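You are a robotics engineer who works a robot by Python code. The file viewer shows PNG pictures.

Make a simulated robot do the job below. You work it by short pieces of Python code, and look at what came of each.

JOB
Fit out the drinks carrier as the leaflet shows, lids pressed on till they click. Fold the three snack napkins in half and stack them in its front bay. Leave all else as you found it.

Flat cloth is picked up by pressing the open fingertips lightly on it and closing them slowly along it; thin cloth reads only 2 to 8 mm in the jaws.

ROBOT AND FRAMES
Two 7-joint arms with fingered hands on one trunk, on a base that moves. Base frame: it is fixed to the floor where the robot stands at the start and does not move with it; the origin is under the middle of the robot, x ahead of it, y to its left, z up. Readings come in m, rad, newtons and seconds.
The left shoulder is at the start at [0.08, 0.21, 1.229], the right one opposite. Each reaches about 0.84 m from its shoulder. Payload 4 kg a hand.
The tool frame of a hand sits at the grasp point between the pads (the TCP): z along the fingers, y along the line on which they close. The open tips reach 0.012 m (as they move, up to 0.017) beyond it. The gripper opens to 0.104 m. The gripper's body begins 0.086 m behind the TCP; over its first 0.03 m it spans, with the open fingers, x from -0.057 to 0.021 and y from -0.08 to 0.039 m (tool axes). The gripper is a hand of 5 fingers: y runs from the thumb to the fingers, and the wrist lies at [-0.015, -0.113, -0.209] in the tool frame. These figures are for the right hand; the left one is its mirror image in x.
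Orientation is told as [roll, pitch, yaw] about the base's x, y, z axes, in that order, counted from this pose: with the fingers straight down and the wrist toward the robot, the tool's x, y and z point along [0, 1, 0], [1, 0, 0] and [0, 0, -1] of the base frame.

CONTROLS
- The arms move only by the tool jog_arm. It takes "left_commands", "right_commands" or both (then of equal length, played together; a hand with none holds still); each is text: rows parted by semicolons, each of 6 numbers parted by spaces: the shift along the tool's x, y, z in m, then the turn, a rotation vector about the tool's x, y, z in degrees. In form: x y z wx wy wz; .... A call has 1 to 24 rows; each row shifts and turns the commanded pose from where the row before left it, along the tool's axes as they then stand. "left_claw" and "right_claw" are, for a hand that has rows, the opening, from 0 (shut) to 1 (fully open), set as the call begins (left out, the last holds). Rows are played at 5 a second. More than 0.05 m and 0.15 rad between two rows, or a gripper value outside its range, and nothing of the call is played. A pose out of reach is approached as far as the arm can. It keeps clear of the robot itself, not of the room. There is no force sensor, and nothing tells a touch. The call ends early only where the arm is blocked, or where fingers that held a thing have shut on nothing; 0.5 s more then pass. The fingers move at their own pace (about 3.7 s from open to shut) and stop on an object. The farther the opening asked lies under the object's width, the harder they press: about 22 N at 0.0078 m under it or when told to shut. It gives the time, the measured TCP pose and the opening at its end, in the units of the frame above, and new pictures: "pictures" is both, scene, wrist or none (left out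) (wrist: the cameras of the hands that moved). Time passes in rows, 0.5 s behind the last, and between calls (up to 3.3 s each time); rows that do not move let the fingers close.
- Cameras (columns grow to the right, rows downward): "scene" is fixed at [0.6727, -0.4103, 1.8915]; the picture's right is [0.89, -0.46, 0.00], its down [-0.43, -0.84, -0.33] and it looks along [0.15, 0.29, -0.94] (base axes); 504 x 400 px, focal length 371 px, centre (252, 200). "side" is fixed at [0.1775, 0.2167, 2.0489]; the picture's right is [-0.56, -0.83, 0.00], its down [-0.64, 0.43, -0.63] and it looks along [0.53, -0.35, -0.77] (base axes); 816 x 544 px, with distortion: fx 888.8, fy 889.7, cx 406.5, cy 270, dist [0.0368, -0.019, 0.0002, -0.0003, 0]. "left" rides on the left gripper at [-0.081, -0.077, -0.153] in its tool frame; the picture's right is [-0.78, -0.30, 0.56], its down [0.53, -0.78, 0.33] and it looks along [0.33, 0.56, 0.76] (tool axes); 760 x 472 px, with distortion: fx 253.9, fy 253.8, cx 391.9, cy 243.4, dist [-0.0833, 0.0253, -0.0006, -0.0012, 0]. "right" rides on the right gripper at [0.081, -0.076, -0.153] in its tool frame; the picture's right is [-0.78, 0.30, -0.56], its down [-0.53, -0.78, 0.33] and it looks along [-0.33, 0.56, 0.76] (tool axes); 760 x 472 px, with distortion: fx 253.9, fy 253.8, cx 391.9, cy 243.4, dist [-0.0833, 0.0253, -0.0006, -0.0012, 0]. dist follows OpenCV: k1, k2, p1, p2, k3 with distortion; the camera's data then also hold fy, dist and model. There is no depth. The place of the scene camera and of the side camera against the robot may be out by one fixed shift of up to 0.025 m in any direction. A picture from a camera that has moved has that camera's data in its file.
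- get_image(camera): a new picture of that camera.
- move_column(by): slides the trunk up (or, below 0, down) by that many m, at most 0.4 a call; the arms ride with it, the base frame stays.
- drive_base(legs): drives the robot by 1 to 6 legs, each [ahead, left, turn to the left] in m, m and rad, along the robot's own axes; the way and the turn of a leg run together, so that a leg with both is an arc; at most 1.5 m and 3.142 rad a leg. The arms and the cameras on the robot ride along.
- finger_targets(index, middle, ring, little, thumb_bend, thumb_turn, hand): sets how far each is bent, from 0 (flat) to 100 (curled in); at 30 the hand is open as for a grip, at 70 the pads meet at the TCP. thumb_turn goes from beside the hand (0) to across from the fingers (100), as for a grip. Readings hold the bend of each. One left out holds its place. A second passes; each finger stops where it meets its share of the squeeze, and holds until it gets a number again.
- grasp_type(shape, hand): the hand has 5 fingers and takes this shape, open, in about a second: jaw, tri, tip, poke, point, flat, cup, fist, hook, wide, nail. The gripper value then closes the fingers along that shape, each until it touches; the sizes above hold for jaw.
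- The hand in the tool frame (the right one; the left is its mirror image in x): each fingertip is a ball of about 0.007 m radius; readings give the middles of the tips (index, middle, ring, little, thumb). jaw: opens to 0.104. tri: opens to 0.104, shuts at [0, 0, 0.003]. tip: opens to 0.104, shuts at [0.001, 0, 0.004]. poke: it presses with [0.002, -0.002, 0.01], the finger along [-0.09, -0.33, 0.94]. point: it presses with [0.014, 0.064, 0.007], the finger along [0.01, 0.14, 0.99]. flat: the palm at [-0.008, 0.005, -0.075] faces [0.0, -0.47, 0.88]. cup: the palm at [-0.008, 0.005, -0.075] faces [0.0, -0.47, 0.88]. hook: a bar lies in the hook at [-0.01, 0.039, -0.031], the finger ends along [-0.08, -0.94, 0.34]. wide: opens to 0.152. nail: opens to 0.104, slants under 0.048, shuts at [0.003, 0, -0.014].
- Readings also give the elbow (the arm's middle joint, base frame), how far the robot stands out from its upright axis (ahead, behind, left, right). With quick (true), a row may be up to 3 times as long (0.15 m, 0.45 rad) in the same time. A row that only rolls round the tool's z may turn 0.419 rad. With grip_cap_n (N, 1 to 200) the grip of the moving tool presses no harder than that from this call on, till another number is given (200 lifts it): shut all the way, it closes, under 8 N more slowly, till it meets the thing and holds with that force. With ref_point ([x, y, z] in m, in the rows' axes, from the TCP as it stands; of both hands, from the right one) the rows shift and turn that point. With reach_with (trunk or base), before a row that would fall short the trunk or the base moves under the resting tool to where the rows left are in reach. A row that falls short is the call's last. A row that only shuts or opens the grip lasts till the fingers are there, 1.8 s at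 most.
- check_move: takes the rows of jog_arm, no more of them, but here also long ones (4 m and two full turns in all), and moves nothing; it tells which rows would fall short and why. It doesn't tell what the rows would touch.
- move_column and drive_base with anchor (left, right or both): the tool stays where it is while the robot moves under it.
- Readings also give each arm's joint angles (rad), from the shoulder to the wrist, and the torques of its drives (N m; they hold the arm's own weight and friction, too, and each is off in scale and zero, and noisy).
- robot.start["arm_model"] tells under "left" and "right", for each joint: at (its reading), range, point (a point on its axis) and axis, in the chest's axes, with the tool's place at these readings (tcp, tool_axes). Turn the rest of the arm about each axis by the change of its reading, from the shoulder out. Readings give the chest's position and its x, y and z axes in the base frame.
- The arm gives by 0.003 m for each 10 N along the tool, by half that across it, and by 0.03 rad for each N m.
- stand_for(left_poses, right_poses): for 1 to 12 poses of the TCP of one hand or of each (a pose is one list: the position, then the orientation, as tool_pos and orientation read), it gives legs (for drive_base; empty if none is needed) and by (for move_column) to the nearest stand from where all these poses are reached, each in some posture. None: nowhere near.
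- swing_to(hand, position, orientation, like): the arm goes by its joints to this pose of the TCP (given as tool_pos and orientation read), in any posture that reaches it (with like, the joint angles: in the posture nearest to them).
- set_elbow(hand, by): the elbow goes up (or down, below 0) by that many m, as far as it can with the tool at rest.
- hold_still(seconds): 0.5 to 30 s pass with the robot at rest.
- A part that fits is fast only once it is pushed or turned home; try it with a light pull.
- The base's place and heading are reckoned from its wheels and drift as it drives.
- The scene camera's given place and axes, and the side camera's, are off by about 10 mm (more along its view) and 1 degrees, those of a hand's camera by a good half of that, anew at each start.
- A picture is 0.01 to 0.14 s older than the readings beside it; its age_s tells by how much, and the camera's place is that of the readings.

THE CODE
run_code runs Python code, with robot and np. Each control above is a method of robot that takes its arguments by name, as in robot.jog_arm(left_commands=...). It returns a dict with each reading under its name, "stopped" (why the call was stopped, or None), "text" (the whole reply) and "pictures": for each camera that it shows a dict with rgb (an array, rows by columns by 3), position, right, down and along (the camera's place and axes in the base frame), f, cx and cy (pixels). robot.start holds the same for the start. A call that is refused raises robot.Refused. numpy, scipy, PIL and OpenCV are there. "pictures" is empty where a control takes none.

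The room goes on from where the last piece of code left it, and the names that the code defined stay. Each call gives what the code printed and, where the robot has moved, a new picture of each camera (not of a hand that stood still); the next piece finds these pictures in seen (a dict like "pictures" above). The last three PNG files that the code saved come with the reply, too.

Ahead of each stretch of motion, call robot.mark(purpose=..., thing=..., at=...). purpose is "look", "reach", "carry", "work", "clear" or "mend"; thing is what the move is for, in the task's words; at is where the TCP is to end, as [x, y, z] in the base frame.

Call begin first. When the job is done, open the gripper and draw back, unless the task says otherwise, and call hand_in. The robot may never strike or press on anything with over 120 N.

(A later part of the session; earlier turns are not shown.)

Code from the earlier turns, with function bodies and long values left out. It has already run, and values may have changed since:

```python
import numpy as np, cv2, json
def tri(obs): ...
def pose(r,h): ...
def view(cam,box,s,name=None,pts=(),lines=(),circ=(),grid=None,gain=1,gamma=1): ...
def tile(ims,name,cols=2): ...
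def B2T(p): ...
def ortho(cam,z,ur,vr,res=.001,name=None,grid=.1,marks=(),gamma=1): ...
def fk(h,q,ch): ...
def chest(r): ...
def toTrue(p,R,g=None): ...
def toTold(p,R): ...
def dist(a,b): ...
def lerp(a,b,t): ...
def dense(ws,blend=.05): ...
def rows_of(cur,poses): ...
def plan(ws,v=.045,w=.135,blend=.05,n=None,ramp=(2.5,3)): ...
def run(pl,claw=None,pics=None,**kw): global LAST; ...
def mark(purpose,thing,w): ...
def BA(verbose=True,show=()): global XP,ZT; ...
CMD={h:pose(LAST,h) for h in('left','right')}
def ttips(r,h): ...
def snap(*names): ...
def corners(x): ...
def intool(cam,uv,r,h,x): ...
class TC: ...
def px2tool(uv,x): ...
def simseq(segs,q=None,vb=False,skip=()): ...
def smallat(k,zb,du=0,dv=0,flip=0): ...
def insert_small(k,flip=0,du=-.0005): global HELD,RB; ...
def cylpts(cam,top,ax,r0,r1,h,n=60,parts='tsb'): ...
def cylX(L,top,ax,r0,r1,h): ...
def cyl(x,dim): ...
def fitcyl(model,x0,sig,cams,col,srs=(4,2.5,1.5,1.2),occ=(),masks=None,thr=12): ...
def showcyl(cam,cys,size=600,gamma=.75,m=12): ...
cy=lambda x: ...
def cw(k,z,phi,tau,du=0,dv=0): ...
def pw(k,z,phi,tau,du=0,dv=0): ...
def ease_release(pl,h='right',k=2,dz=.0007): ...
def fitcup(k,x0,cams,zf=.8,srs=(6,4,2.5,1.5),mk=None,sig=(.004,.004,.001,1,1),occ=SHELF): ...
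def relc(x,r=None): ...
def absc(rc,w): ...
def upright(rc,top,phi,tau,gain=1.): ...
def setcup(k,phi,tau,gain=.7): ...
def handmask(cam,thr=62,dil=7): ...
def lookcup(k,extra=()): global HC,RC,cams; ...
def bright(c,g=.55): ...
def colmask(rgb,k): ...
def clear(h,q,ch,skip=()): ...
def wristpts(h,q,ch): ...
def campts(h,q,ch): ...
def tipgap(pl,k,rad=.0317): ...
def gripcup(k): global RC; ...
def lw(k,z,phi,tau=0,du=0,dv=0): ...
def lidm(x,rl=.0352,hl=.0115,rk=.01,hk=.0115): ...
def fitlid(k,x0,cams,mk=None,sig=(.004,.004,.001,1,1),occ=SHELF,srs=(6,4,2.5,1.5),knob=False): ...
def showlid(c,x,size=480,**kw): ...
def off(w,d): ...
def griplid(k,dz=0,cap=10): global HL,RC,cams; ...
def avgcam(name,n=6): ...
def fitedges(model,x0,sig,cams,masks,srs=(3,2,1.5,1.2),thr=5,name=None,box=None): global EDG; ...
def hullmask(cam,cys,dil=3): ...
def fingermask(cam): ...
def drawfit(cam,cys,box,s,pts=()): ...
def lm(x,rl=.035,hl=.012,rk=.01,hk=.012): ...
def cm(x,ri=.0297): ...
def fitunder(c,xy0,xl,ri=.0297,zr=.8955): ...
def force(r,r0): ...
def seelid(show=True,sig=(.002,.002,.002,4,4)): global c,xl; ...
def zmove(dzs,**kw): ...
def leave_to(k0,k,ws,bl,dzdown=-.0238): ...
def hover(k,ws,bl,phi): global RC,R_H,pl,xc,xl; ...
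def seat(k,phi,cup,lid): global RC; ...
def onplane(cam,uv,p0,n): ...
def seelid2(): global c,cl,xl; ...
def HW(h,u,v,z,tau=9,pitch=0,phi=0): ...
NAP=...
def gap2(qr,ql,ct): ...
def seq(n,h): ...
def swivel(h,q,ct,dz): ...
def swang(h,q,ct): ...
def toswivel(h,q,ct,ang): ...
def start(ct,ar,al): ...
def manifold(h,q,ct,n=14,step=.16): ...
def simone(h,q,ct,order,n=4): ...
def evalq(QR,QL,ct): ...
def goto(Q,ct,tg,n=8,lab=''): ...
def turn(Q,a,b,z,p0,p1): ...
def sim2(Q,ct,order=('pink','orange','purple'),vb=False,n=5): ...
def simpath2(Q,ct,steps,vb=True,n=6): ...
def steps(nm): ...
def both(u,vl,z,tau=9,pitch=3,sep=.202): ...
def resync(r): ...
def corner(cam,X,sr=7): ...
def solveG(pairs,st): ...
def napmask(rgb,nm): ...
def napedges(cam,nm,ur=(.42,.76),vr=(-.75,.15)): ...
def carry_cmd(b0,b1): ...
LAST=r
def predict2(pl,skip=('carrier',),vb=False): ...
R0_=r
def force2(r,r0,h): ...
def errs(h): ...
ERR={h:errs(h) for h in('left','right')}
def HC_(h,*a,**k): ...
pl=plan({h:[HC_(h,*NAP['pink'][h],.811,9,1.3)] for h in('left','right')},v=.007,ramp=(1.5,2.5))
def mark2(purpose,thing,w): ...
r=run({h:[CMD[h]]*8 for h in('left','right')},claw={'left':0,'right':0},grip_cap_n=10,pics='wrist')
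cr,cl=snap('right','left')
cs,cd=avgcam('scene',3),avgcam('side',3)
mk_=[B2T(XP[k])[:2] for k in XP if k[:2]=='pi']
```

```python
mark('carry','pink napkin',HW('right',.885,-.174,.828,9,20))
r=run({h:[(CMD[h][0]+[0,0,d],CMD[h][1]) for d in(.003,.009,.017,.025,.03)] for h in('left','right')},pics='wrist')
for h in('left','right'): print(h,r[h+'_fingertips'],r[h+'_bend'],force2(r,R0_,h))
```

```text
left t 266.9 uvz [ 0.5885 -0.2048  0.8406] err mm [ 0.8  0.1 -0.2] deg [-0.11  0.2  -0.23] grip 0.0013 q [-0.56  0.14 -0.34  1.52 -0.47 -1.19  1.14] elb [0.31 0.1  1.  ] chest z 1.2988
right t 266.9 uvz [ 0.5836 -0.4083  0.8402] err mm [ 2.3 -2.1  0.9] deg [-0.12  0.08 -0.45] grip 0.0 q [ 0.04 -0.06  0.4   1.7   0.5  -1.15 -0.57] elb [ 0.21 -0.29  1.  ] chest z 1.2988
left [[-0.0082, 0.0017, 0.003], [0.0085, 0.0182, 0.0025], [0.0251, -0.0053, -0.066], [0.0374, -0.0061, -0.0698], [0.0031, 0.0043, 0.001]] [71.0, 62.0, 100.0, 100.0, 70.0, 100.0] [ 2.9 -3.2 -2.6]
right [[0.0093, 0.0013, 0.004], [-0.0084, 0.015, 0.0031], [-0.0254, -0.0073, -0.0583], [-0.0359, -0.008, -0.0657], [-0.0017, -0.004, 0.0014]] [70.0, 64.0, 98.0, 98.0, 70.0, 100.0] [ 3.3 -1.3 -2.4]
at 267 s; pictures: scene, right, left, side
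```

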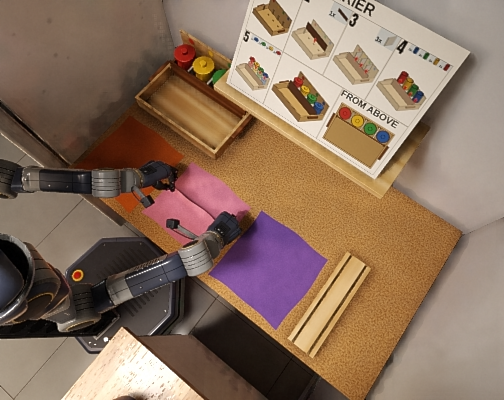

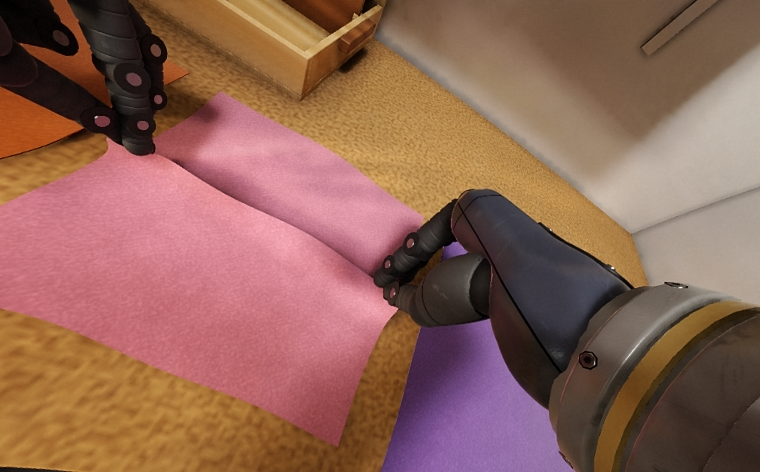

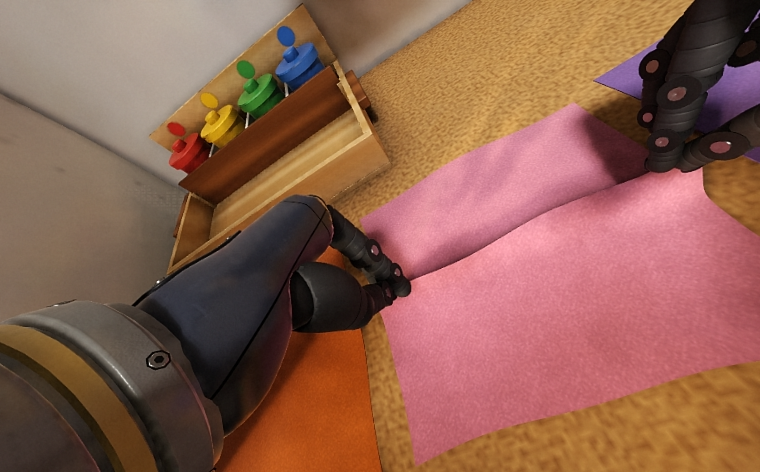

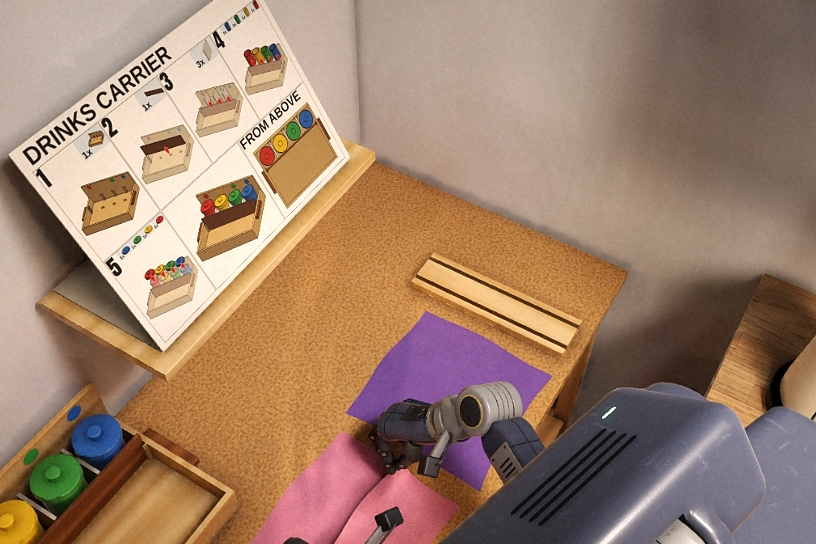

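```python
def plan2(ws,**k): return plan({h:[(w[h][0]+ERR[h],w[h][1]) for w in ws] for h in('left','right')},**k)
def plan2(ws,v=.03,blend=.04,ramp=(2.5,3.5),n=None):
    """both hands on one timing: the path of the right hand sets it"""
    hs=('left','right'); WS={h:[CMD[h]]+[toTold(w[h][0]+ERR[h],w[h][1]) for w in ws] for h in hs}
    D={h:dense(WS[h],blend) for h in hs}; ds=np.array([max(max(dist(D[h][i],D[h][i+1])[0]/v,dist(D[h][i],D[h][i+1])[1]/.13) for h in hs)+1e-9 for i in range(len(D['left'])-1)]); s=np.r_[0,np.cumsum(ds)]
    prof=lambda N:np.minimum(1,np.minimum((np.arange(N)+.5)/ramp[0],(N-np.arange(N)-.5)/ramp[1]))
    if n is None:
        n=1
        while prof(n).sum()<s[-1]: n+=1
    c_=np.cumsum(prof(n)); c_=c_/c_[-1]*s[-1]; out={h:[] for h in hs}
    for x in c_:
        i=min(max(np.searchsorted(s,x)-1,0),len(ds)-1)
        for h in hs: out[h].append(lerp(D[h][i],D[h][i+1],min(1,(x-s[i])/ds[i])))
    return out
SEP=.2035; VL=.029
pl=plan2([both(.595,-.205,.965,9,4,SEP),both(.69,VL,.967,9,12,SEP)],v=.03,blend=.04); predict2(pl,vb=True)
r=run(pl,pics='wrist')
for h in('left','right'): print(h,r[h+'_fingertips'],r[h+'_bend'])
```

```text
0 [ 0.588 -0.205  0.846] [ 0.582 -0.406  0.845] 0.2015
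1 [ 0.589 -0.205  0.863] [ 0.584 -0.406  0.861] 0.2015
2 [ 0.59  -0.205  0.89 ] [ 0.586 -0.406  0.889] 0.2016
3 [ 0.592 -0.205  0.918] [ 0.589 -0.407  0.917] 0.2017
4 [ 0.595 -0.202  0.945] [ 0.593 -0.403  0.944] 0.2018
5 [ 0.603 -0.183  0.963] [ 0.602 -0.385  0.961] 0.2018
6 [ 0.613 -0.158  0.965] [ 0.612 -0.36   0.964] 0.2018
7 [ 0.624 -0.132  0.965] [ 0.623 -0.334  0.964] 0.2018
8 [ 0.634 -0.107  0.966] [ 0.633 -0.308  0.964] 0.2018
9 [ 0.645 -0.081  0.966] [ 0.644 -0.283  0.964] 0.2018
10 [ 0.655 -0.055  0.966] [ 0.654 -0.257  0.965] 0.2018
11 [ 0.665 -0.03   0.966] [ 0.665 -0.231  0.965] 0.2018
12 [ 0.676 -0.004  0.967] [ 0.675 -0.206  0.965] 0.2018
13 [0.683 0.014 0.967] [ 0.682 -0.187  0.965] 0.2018
14 [0.688 0.025 0.967] [ 0.687 -0.176  0.965] 0.2018
15 [0.689 0.029 0.967] [ 0.688 -0.173  0.965] 0.2018
left rows 16 dmax 0.407 q [-0.07  0.02  0.05  1.99  0.   -1.14  0.21] elb [0.27 0.11 1.  ] (0.048, 'elbow', 'cab', 7)
right rows 16 dmax 0.364 q [-0.44  0.2   0.01  1.79 -0.15 -1.14  0.39] elb [ 0.28 -0.3   1.  ] (0.051, 'elbow', 'counter', 8)
ikerr 0.0 gap (0.026, 'cam', 'cam', 12) cams 0.033
left t 267.4 uvz [ 0.5883 -0.2056  0.8435] err mm [-102.2 -234.2 -123.3] deg [-0.03 10.76 -1.91] grip 0.0026 q [-0.56  0.14 -0.34  1.52 -0.46 -1.2   1.14] elb [0.31 0.1  1.  ] chest z 1.2988
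right t 267.4 uvz [ 0.5838 -0.4082  0.8436] err mm [-105.8 -234.9 -121.7] deg [ 0.09 10.65  1.23] grip 0.0 q [ 0.04 -0.06  0.4   1.71  0.5  -1.16 -0.57] elb [ 0.21 -0.29  1.  ] chest z 1.2988
STOPPED stopped in row 1 (right hand): the held thing left the tool; the commanded pose is now the measured one
left [[-0.0082, 0.0017, 0.003], [0.0083, 0.0198, 0.0023], [0.0244, -0.0035, -0.066], [0.0371, -0.0056, -0.0713], [0.0033, 0.0035, -0.0003]] [71.0, 61.0, 100.0, 100.0, 70.0, 100.0]
right [[0.0079, 0.0041, 0.0047], [-0.0094, 0.008, 0.0037], [-0.025, -0.0076, -0.0564], [-0.0361, -0.0091, -0.0605], [-0.0008, -0.0041, 0.003]] [69.0, 69.0, 95.0, 96.0, 70.0, 100.0]
at 267 s; pictures: scene, right, side
```

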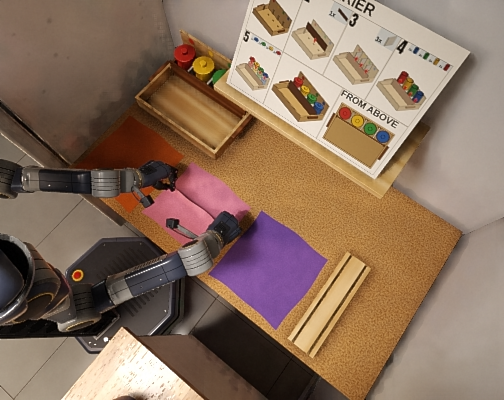

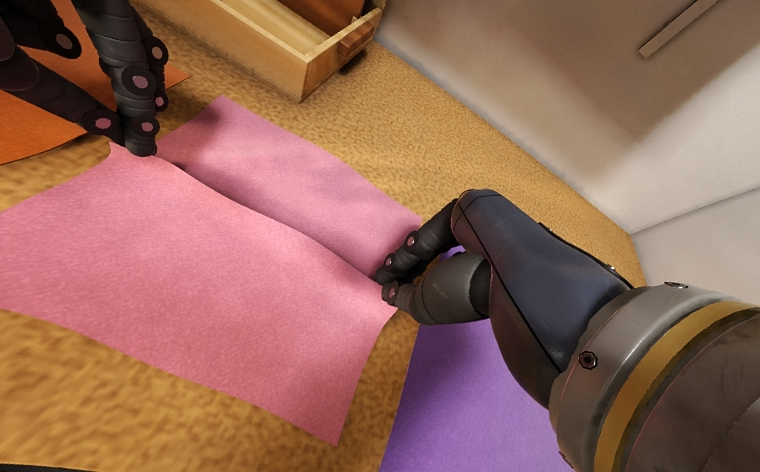

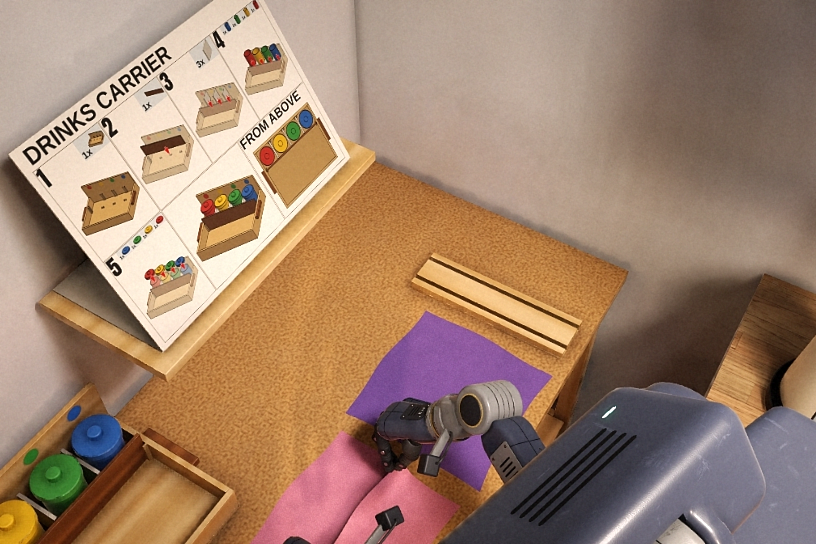

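```python
for h in('left','right'): CMD[h]=pose(LAST,h)
print(LAST['text'][:1500])
cr,cl=avgcam('right',2),avgcam('left',2)
tile([view(cr,(60,70,220,210),5.5,gamma=.7),view(cl,(600,90,760,230),5.5,gamma=.7),view(cr,(320,230,480,370),5.5,gamma=.7),view(cl,(310,230,470,370),5.5,gamma=.7)],'d.png',cols=2)
```

```text
time_s: 267.4
left_tool_pos: [0.6184, 0.0628, 0.8435]
left_orientation: [-0.159, -0.019, 0.428]
left_grip_width: 0.0026
left_shape: tri
left_bend: [71.0, 61.0, 100.0, 100.0, 70.0, 100.0]
left_fingertips: [[-0.0082, 0.0017, 0.003], [0.0083, 0.0198, 0.0023], [0.0244, -0.0035, -0.066], [0.0371, -0.0056, -0.0713], [0.0033, 0.0035, -0.0003]]
left_joint angles: [-0.562, 0.145, -0.34, 1.524, -0.464, -1.197, 1.14]
left_joint torques: [-1.12, 7.67, -0.53, 6.87, -0.53, 0.49, -0.19]
left_elbow: [0.243, 0.222, 0.999]
right_tool_pos: [0.6985, -0.1233, 0.8436]
right_orientation: [0.157, -0.021, 0.417]
right_grip_width: 0.0
right_shape: tri
right_bend: [69.0, 69.0, 95.0, 96.0, 70.0, 100.0]
right_fingertips: [[0.0079, 0.0041, 0.0047], [-0.0094, 0.008, 0.0037], [-0.025, -0.0076, -0.0564], [-0.0361, -0.0091, -0.0605], [-0.0008, -0.0041, 0.003]]
right_joint angles: [0.038, -0.056, 0.403, 1.709, 0.503, -1.159, -0.567]
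right_joint torques: [-0.6, 5.27, -0.09, 6.09, 0.39, 0.54, 0.09]
right_elbow: [0.313, -0.179, 1.0]
left joints allow a turn about the tool's z of: [4.014, -2.269]
right joints allow a turn about the tool's z of: [3.84, -3.142]
trunk travel left (down, up): [-0.674, 0.166]
robot x, y, heading: [0.2057, -0.0034, 0.32]
stands out: [0.48, 0.27, 0.3, 0.38]
chest position: [0.2093, -0.003, 1.2988]
chest axes: [[0.9492, 0.3148, -0.0015], [-0.3148, 0.9492, 0.0006], [0.0016, -0.0001, 1.0]]
stopped in row 1 (right hand): the held thing left the tool; the commanded pose is now the measured on
frame diff 8.346458705025276
frame diff 10.41316625780553
at 267 s; pictures: d.png
```

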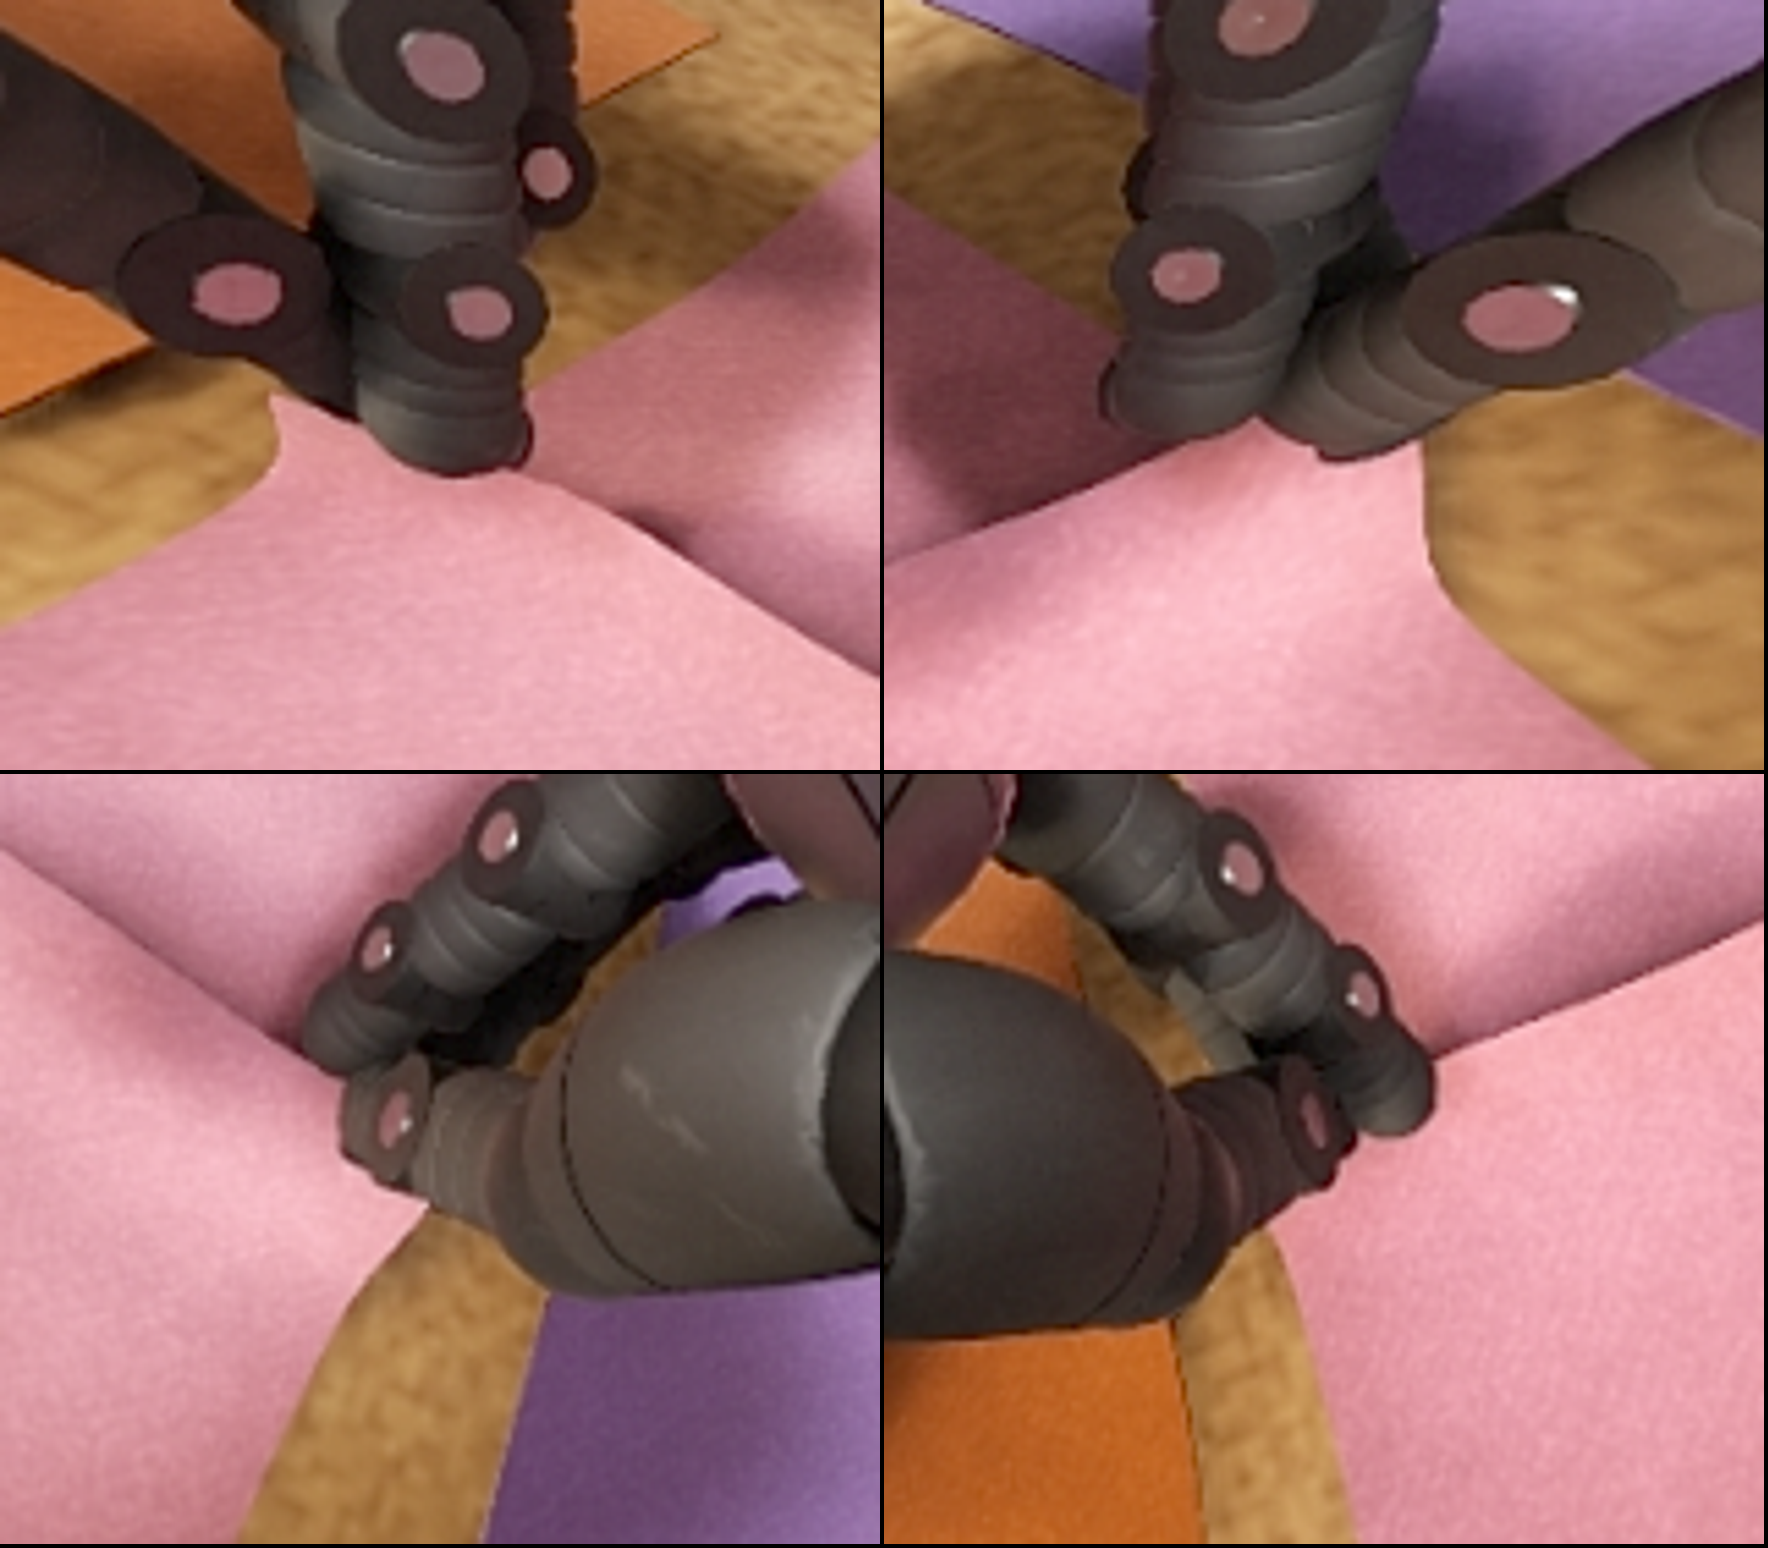

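```python
cs=avgcam('scene',2)
tile([ortho(c_,.801,(.42,.76),(-.48,-.13),res=.0007,marks=mk_,grid=.05) for c_ in (cr,cl,cs)],'c.png',cols=3)
for c_ in (cr,cl): napedges(c_,'pink')
```

```text
frame diff 0.8211574074074074
pink v edges at mid -0.1775 -0.4335
[[-0.196  -0.222  -0.249  -0.275  -0.302  -0.328  -0.356  -0.382  -0.41  ]
 [ 0.506   0.48    0.486   0.484   0.482   0.482   0.482   0.48    0.476 ]
 [ 0.706   0.708   0.708   0.71    0.712   0.71    0.706   0.7     0.698 ]
 [ 0.606   0.5935  0.5975  0.5975  0.5975  0.5965  0.594   0.59    0.587 ]]
pink v edges at mid -0.1775 -0.4395
[[-0.193  -0.22   -0.248  -0.274  -0.302  -0.33   -0.358  -0.385  -0.414 ]
 [ 0.486   0.488   0.488   0.484   0.484   0.484   0.482   0.492   0.52  ]
 [ 0.708   0.708   0.71    0.712   0.712   0.71    0.706   0.702   0.7   ]
 [ 0.5965  0.5975  0.5985  0.598   0.598   0.597   0.594   0.5965  0.6095]]
at 267 s; pictures: c.png
```

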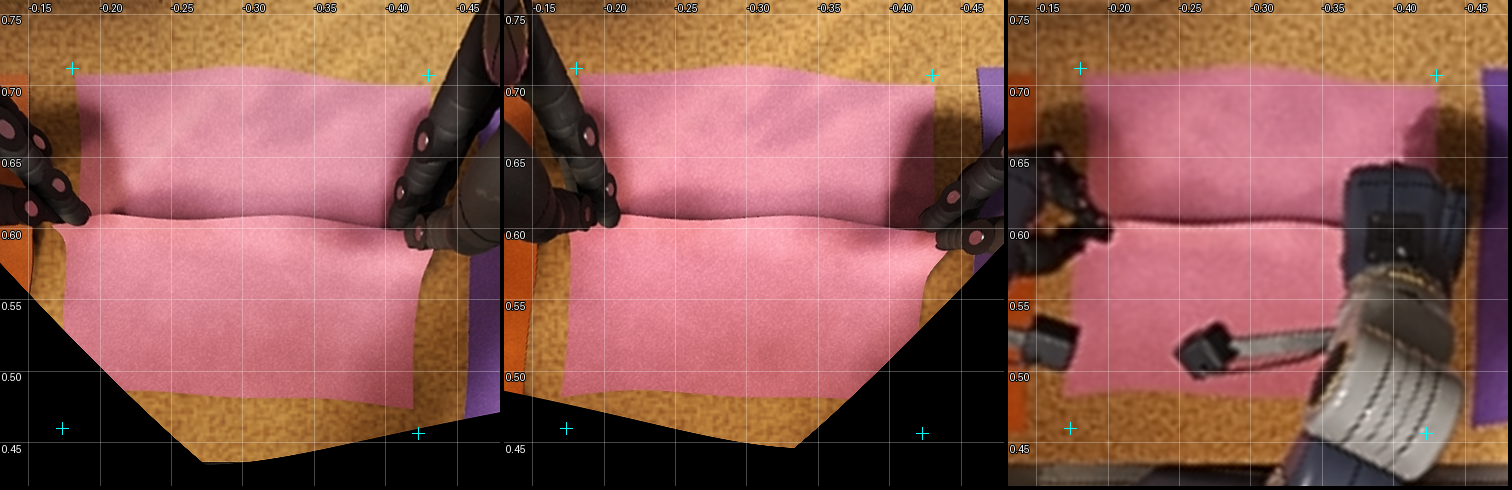

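```python
ERR={h:np.zeros(3) for h in ERR}; ERR['right']=np.array([0,0,-.0012]); SEP=.2026
pl=plan2([both(.593,-.2056,.965,9,4,SEP),both(.69,VL,.967,9,12,SEP)],v=.03,blend=.04); predict2(pl)
r=run(pl,pics='wrist')
if r['stopped']:
    for h in('left','right'): CMD[h]=pose(LAST,h)
for h in('left','right'): print(h,r[h+'_fingertips'],r[h+'_bend'])
```

```text
left rows 15 dmax 0.405 q [-0.07  0.02  0.05  1.99 -0.   -1.14  0.21] elb [0.27 0.11 1.  ] (0.048, 'elbow', 'cab', 6)
right rows 15 dmax 0.363 q [-0.43  0.21  0.01  1.78 -0.15 -1.14  0.38] elb [ 0.28 -0.3   1.  ] (0.051, 'elbow', 'counter', 8)
ikerr 0.0 gap (0.026, 'cam', 'cam', 14) cams 0.033
left t 271.5 uvz [0.6892 0.0285 0.9671] err mm [-0.8 -0.5  0.1] deg [-0.03  0.16 -0.16] grip 0.0 q [-0.08  0.01  0.05  2.   -0.   -1.15  0.21] elb [0.27 0.11 1.  ] chest z 1.2988
right t 271.5 uvz [ 0.6896 -0.1734  0.9663] err mm [-0.4  0.2  0.5] deg [0.03 0.05 0.17] grip 0.0 q [-0.42  0.2  -0.01  1.8  -0.15 -1.15  0.39] elb [ 0.28 -0.3   1.  ] chest z 1.2988
left [[-0.0079, 0.0045, 0.0041], [0.0083, 0.0068, 0.0042], [0.0247, -0.0063, -0.0596], [0.0367, -0.0063, -0.0658], [0.0011, -0.0024, 0.0032]] [70.0, 70.0, 98.0, 99.0, 70.0, 100.0]
right [[0.0096, 0.003, 0.0033], [-0.009, 0.0064, 0.0035], [-0.025, -0.0057, -0.0601], [-0.0357, -0.0063, -0.0658], [-0.0008, -0.0041, 0.003]] [70.0, 70.0, 99.0, 99.0, 70.0, 100.0]
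at 272 s; pictures: scene, right, left, side
```

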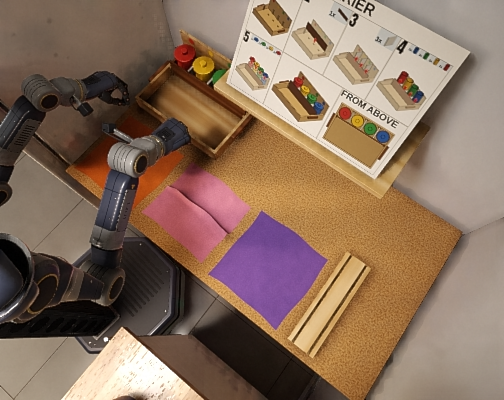

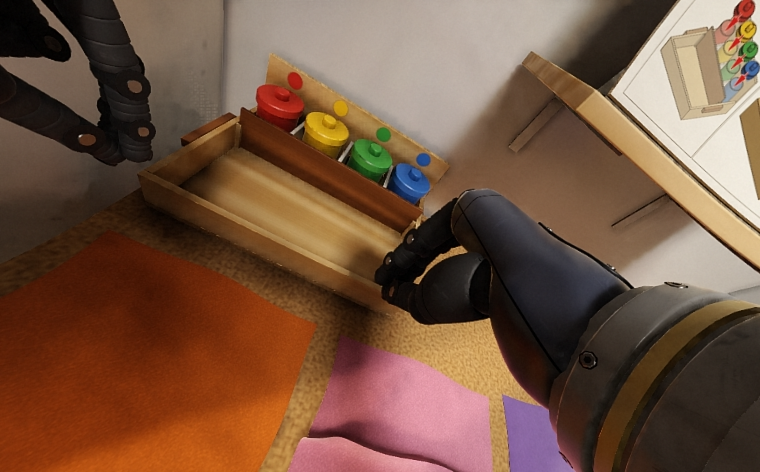

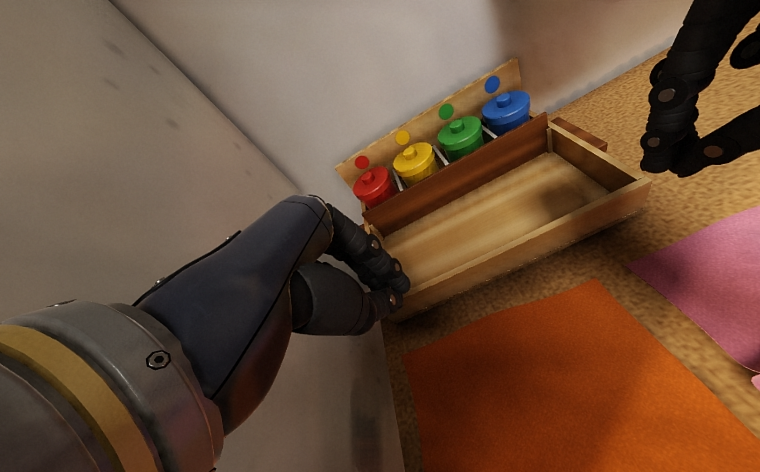

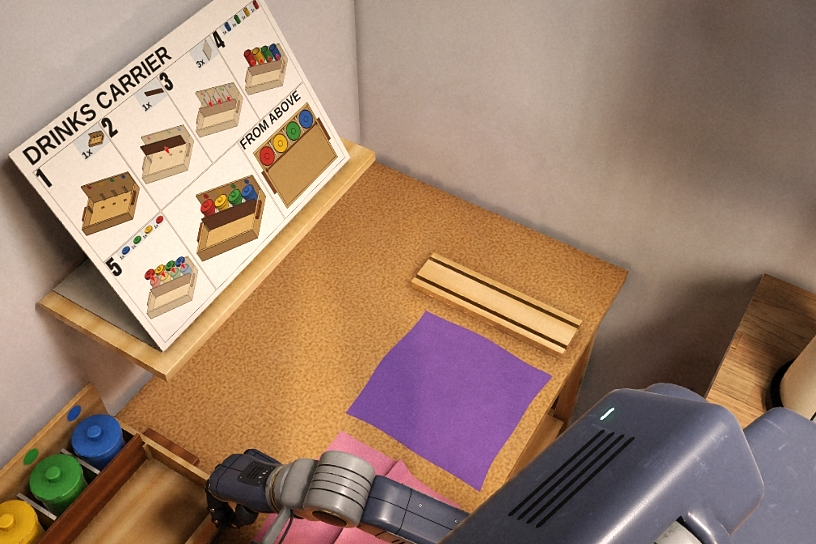

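```python
cr,cl,cs,cd=[avgcam(n,3) for n in('right','left','scene','side')]
tile([view(cs,(135,150,265,275),6,grid=10),view(cd,(250,420,480,544),4,grid=20),view(cr,(270,325,510,472),3.3,grid=20),view(cl,(620,200,760,420),3,grid=20)],'d.png',cols=2)
```

```text
frame diff 3.6894448780850433
frame diff 12.026919788878978
frame diff 0.8233085317460317
frame diff 2.444778600778547
at 272 s; pictures: d.png
```

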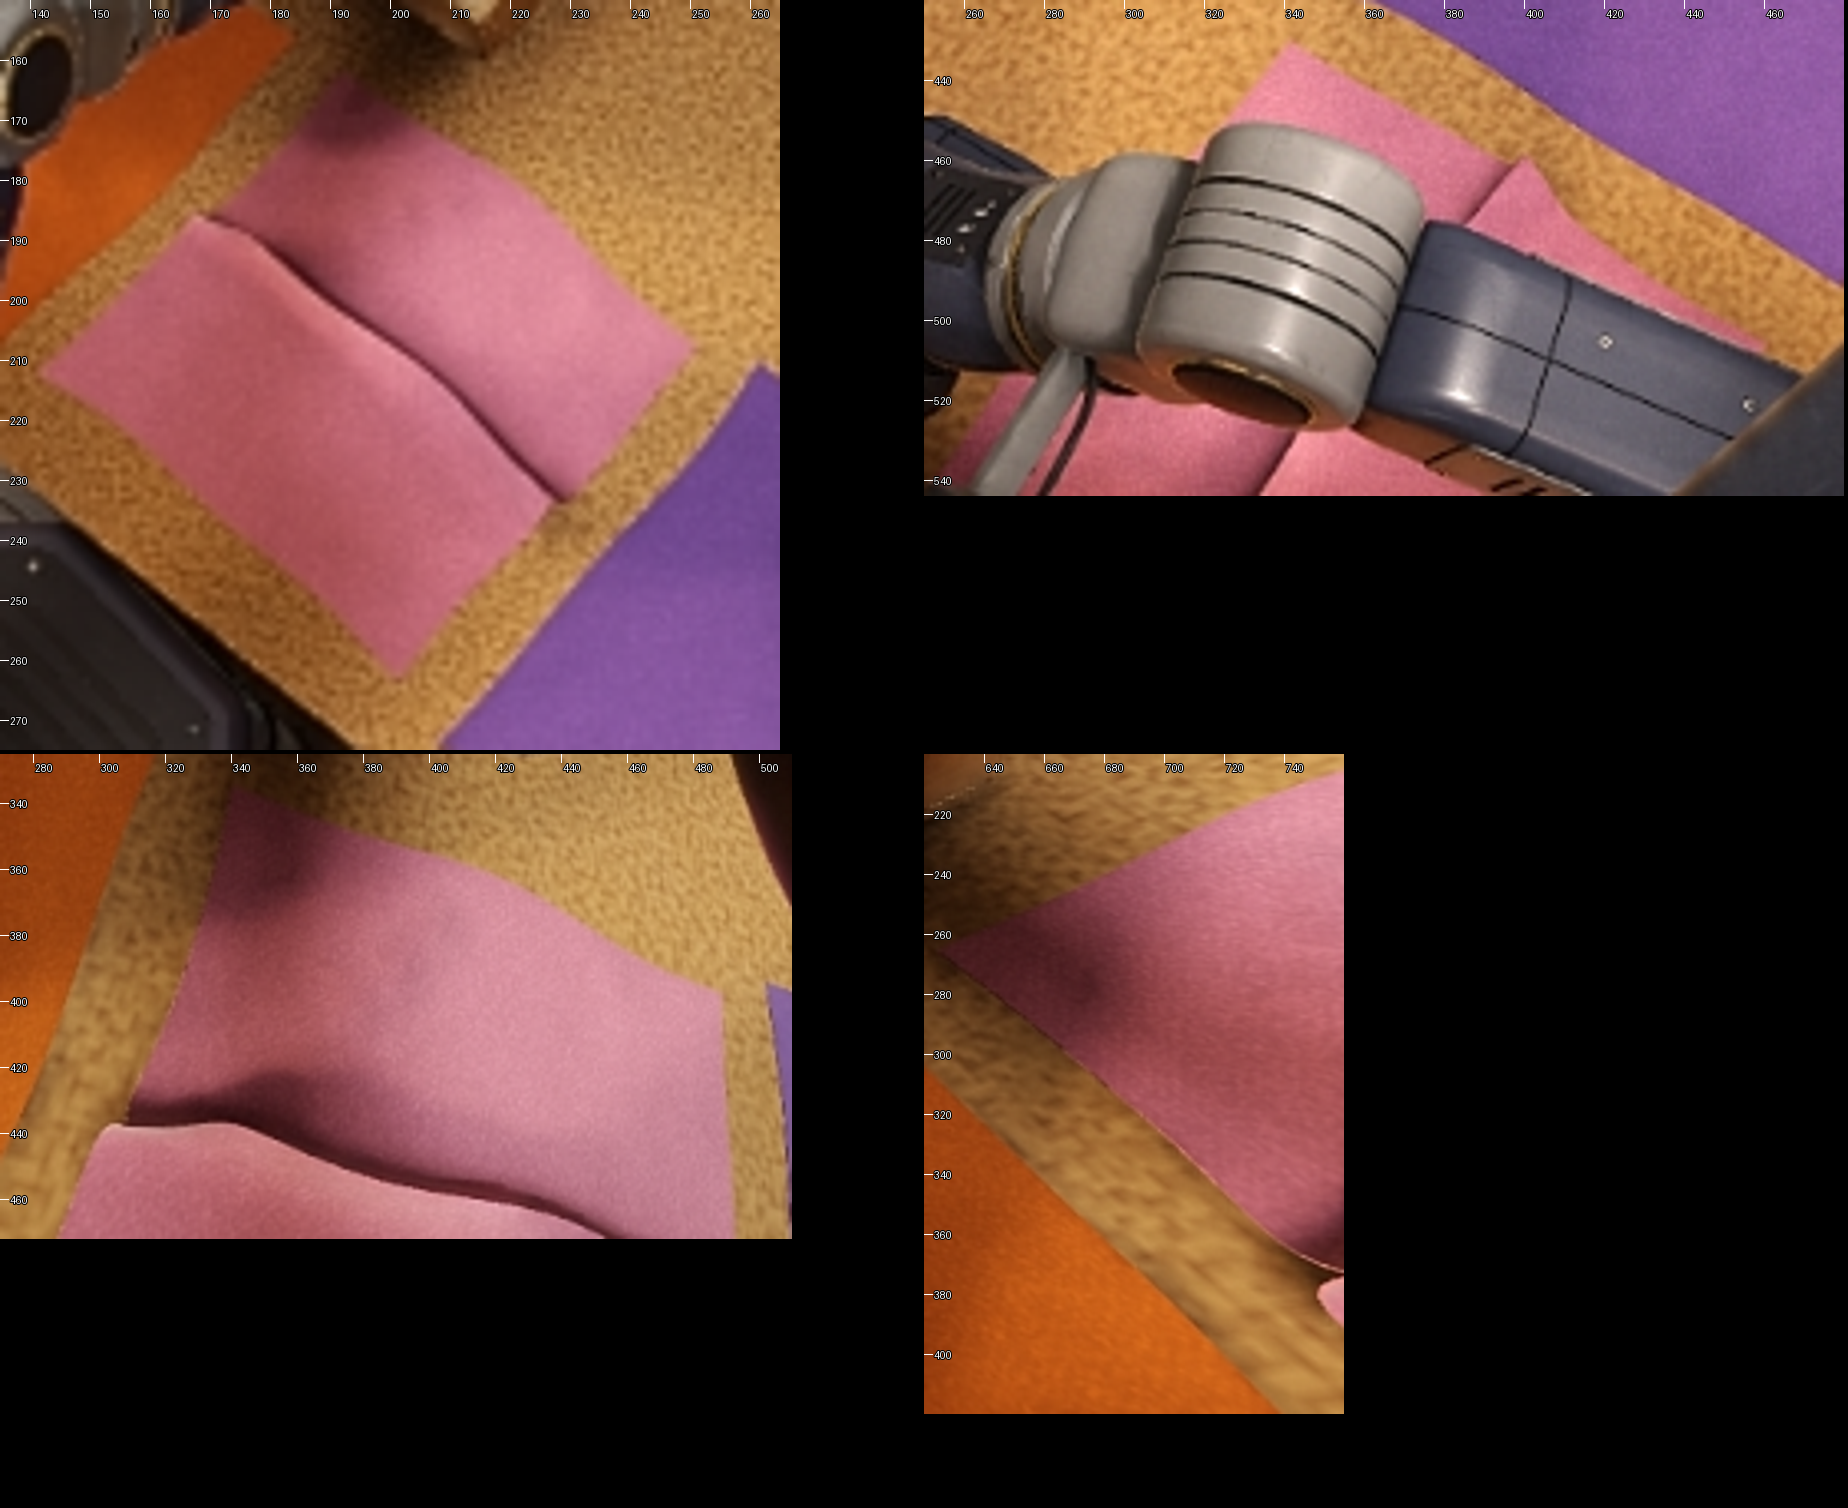

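```python
for obs in ([(cs,(167.3,186.2)),(cr,(303,437.8)),(cl,(751,380))],[(cs,(228,233.3)),(cd,(400.3,459.5))]):
    X=tri(obs); print(np.round(B2T(X[0]),4),X[1:])
for uv in [(141.3,211.5),(201.2,263.8),(251.2,208),(191.5,162)]: print(np.round(B2T(cs.onz(np.array(uv),.801).reshape(-1)),4))
for uv in [(167.3,186.2),(176,189.3),(188,199.5),(200,208),(212,217.5),(220,226),(228,233.3)]: print('ridge',np.round(B2T(cs.onz(np.array(uv),.822).reshape(-1)),4))
print(B2T(cs.pos))
```

```text
[ 0.5931 -0.1791  0.8029] (array([ 0.2,  1. , -1.3,  0.8,  0.2, -1.3]),)
[ 0.5876 -0.4283  0.8192] (array([-0.3,  0.5, -0.3, -0.1]),)
[ 0.4841 -0.1675  0.801 ]
[ 0.4722 -0.4188  0.801 ]
[ 0.6987 -0.4311  0.801 ]
[ 0.7063 -0.1819  0.801 ]
ridge [ 0.5923 -0.1848  0.822 ]
ridge [ 0.6009 -0.2131  0.822 ]
ridge [ 0.5979 -0.2645  0.822 ]
ridge [ 0.5991 -0.3115  0.822 ]
ridge [ 0.5979 -0.3596  0.822 ]
ridge [ 0.5919 -0.3955  0.822 ]
ridge [ 0.5888 -0.4285  0.822 ]
[ 0.41729771 -0.65467992  1.893566  ]
at 272 s; pictures: none, as the robot has not moved
```

```python
def pair(uL,uR,vL,vR,z,tau,pitch): return {'left':HW('left',uL,vL,z,tau,pitch),'right':HW('right',uR,vR,z,tau,pitch)}
for tau in (1,2,3,4,5):
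    pl=plan2([pair(.60,.59,-.2,-.41,.88,tau,2),pair(.597,.5875,-.2,-.41,.83,tau,.7)],v=.04); predict2(pl)
    r=robot.check_move(**{h+'_commands':rows_of(CMD[h],pl[h]) for h in pl}); print(tau,r['text'][:260].split('left fingertips')[0])
```

```text
left rows 11 dmax 0.434 q [-0.58  0.24 -0.37  1.4  -0.49 -1.29  1.13] elb [0.33 0.08 1.  ] (0.048, 'elbow', 'cab', 6)
right rows 11 dmax 0.368 q [-0.02 -0.08  0.36  1.69  0.35 -1.04 -0.52] elb [ 0.2 -0.3  1. ] (0.05, 'elbow', 'counter', 3)
ikerr 0.0 gap (-0.005, 'cam', 'cam', 8) cams 0.004
1 every row is in reach

left rows 11 dmax 0.432 q [-0.57  0.23 -0.37  1.41 -0.49 -1.27  1.13] elb [0.33 0.08 1.  ] (0.048, 'elbow', 'cab', 6)
right rows 11 dmax 0.369 q [-0.01 -0.07  0.36  1.69  0.38 -1.05 -0.53] elb [ 0.2 -0.3  1. ] (0.05, 'elbow', 'counter', 3)
ikerr 0.0 gap (0.0, 'cam', 'cam', 8) cams 0.01
2 every row is in reach

left rows 11 dmax 0.43 q [-0.56  0.22 -0.37  1.42 -0.48 -1.26  1.13] elb [0.33 0.08 1.  ] (0.048, 'elbow', 'cab', 6)
right rows 11 dmax 0.371 q [-0.   -0.07  0.37  1.68  0.4  -1.06 -0.55] elb [ 0.21 -0.3   1.  ] (0.05, 'elbow', 'counter', 3)
ikerr 0.0 gap (0.006, 'cam', 'cam', 8) cams 0.013
3 every row is in reach

left rows 11 dmax 0.428 q [-0.56  0.21 -0.36  1.43 -0.48 -1.24  1.13] elb [0.33 0.09 1.  ] (0.048, 'elbow', 'cab', 6)
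right rows 11 dmax 0.372 q [ 0.01 -0.06  0.38  1.67  0.41 -1.08 -0.56] elb [ 0.21 -0.3   1.  ] (0.05, 'elbow', 'counter', 3)
ikerr 0.0 gap (0.011, 'cam', 'cam', 8) cams 0.018
4 every row is in reach

left rows 11 dmax 0.426 q [-0.55  0.2  -0.36  1.43 -0.47 -1.22  1.13] elb [0.32 0.09 1.  ] (0.048, 'elbow', 'cab', 6)
right rows 11 dmax 0.374 q [ 0.01 -0.05  0.38  1.67  0.43 -1.09 -0.57] elb [ 0.21 -0.3   1.  ] (0.05, 'elbow', 'counter', 3)
ikerr 0.0 gap (0.017, 'cam', 'cam', 8) cams 0.023
5 every row is in reach
at 272 s; pictures: scene, side
```

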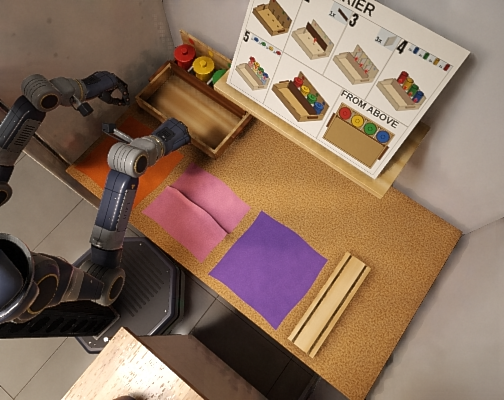

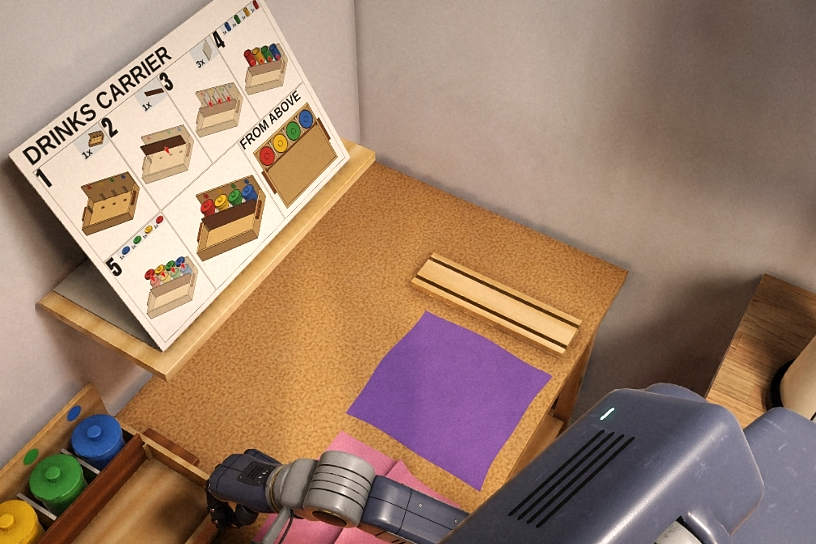

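```python
for h in ERR: ERR[h]=errs(h)
PK=(.597,.5875,-.2,-.41)
mark('mend','pink napkin',pair(*PK,.8125,4,.5)['right'])
pl=plan2([pair(.60,.59,-.2,-.41,.885,5,2),pair(*PK,.824,4,.5)],v=.04,blend=.04); predict2(pl)
r=run(pl,claw={'left':.6,'right':.6},pics='wrist'); R0_=r
for h in('left','right'): print(h,np.round(B2T(ttips(r,h))[[0,1,4]],4).tolist())
cr,cl=avgcam('right',2),avgcam('left',2)
tile([view(cr,(20,40,240,230),4,gamma=.7),view(cl,(540,60,760,250),4,gamma=.7),view(cr,(280,200,500,390),4,gamma=.7),view(cl,(290,200,510,390),4,gamma=.7)],'d.png',cols=2)
```

```text
left rows 11 dmax 0.432 q [-0.55  0.21 -0.36  1.41 -0.47 -1.22  1.13] elb [0.33 0.09 1.  ] (0.048, 'elbow', 'cab', 6)
right rows 11 dmax 0.376 q [ 0.01 -0.06  0.37  1.66  0.42 -1.06 -0.56] elb [ 0.21 -0.3   1.  ] (0.05, 'elbow', 'counter', 3)
ikerr 0.0 gap (0.012, 'cam', 'cam', 10) cams 0.018
left t 274.5 uvz [ 0.5972 -0.2008  0.8239] err mm [-0.6 -1.3  0. ] deg [-0.01 -0.19  0.11] grip 0.0627 q [-0.56  0.2  -0.37  1.42 -0.48 -1.23  1.14] elb [0.33 0.09 1.  ] chest z 1.2988
right t 274.5 uvz [ 0.5878 -0.4111  0.8244] err mm [-0.1 -0.9  0.9] deg [ 0.13 -0.02  0.01] grip 0.0629 q [ 0.02 -0.07  0.36  1.67  0.42 -1.07 -0.56] elb [ 0.2 -0.3  1. ] chest z 1.2988
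left [[0.6346, -0.2096, 0.8212], [0.635, -0.1915, 0.8193], [0.5584, -0.2006, 0.8202]]
right [[0.6263, -0.4019, 0.822], [0.6256, -0.4194, 0.82], [0.5486, -0.4111, 0.8216]]
frame diff 2.9593759292298545
frame diff 3.432773007731192
at 275 s; pictures: scene, right, left, side, d.png
```

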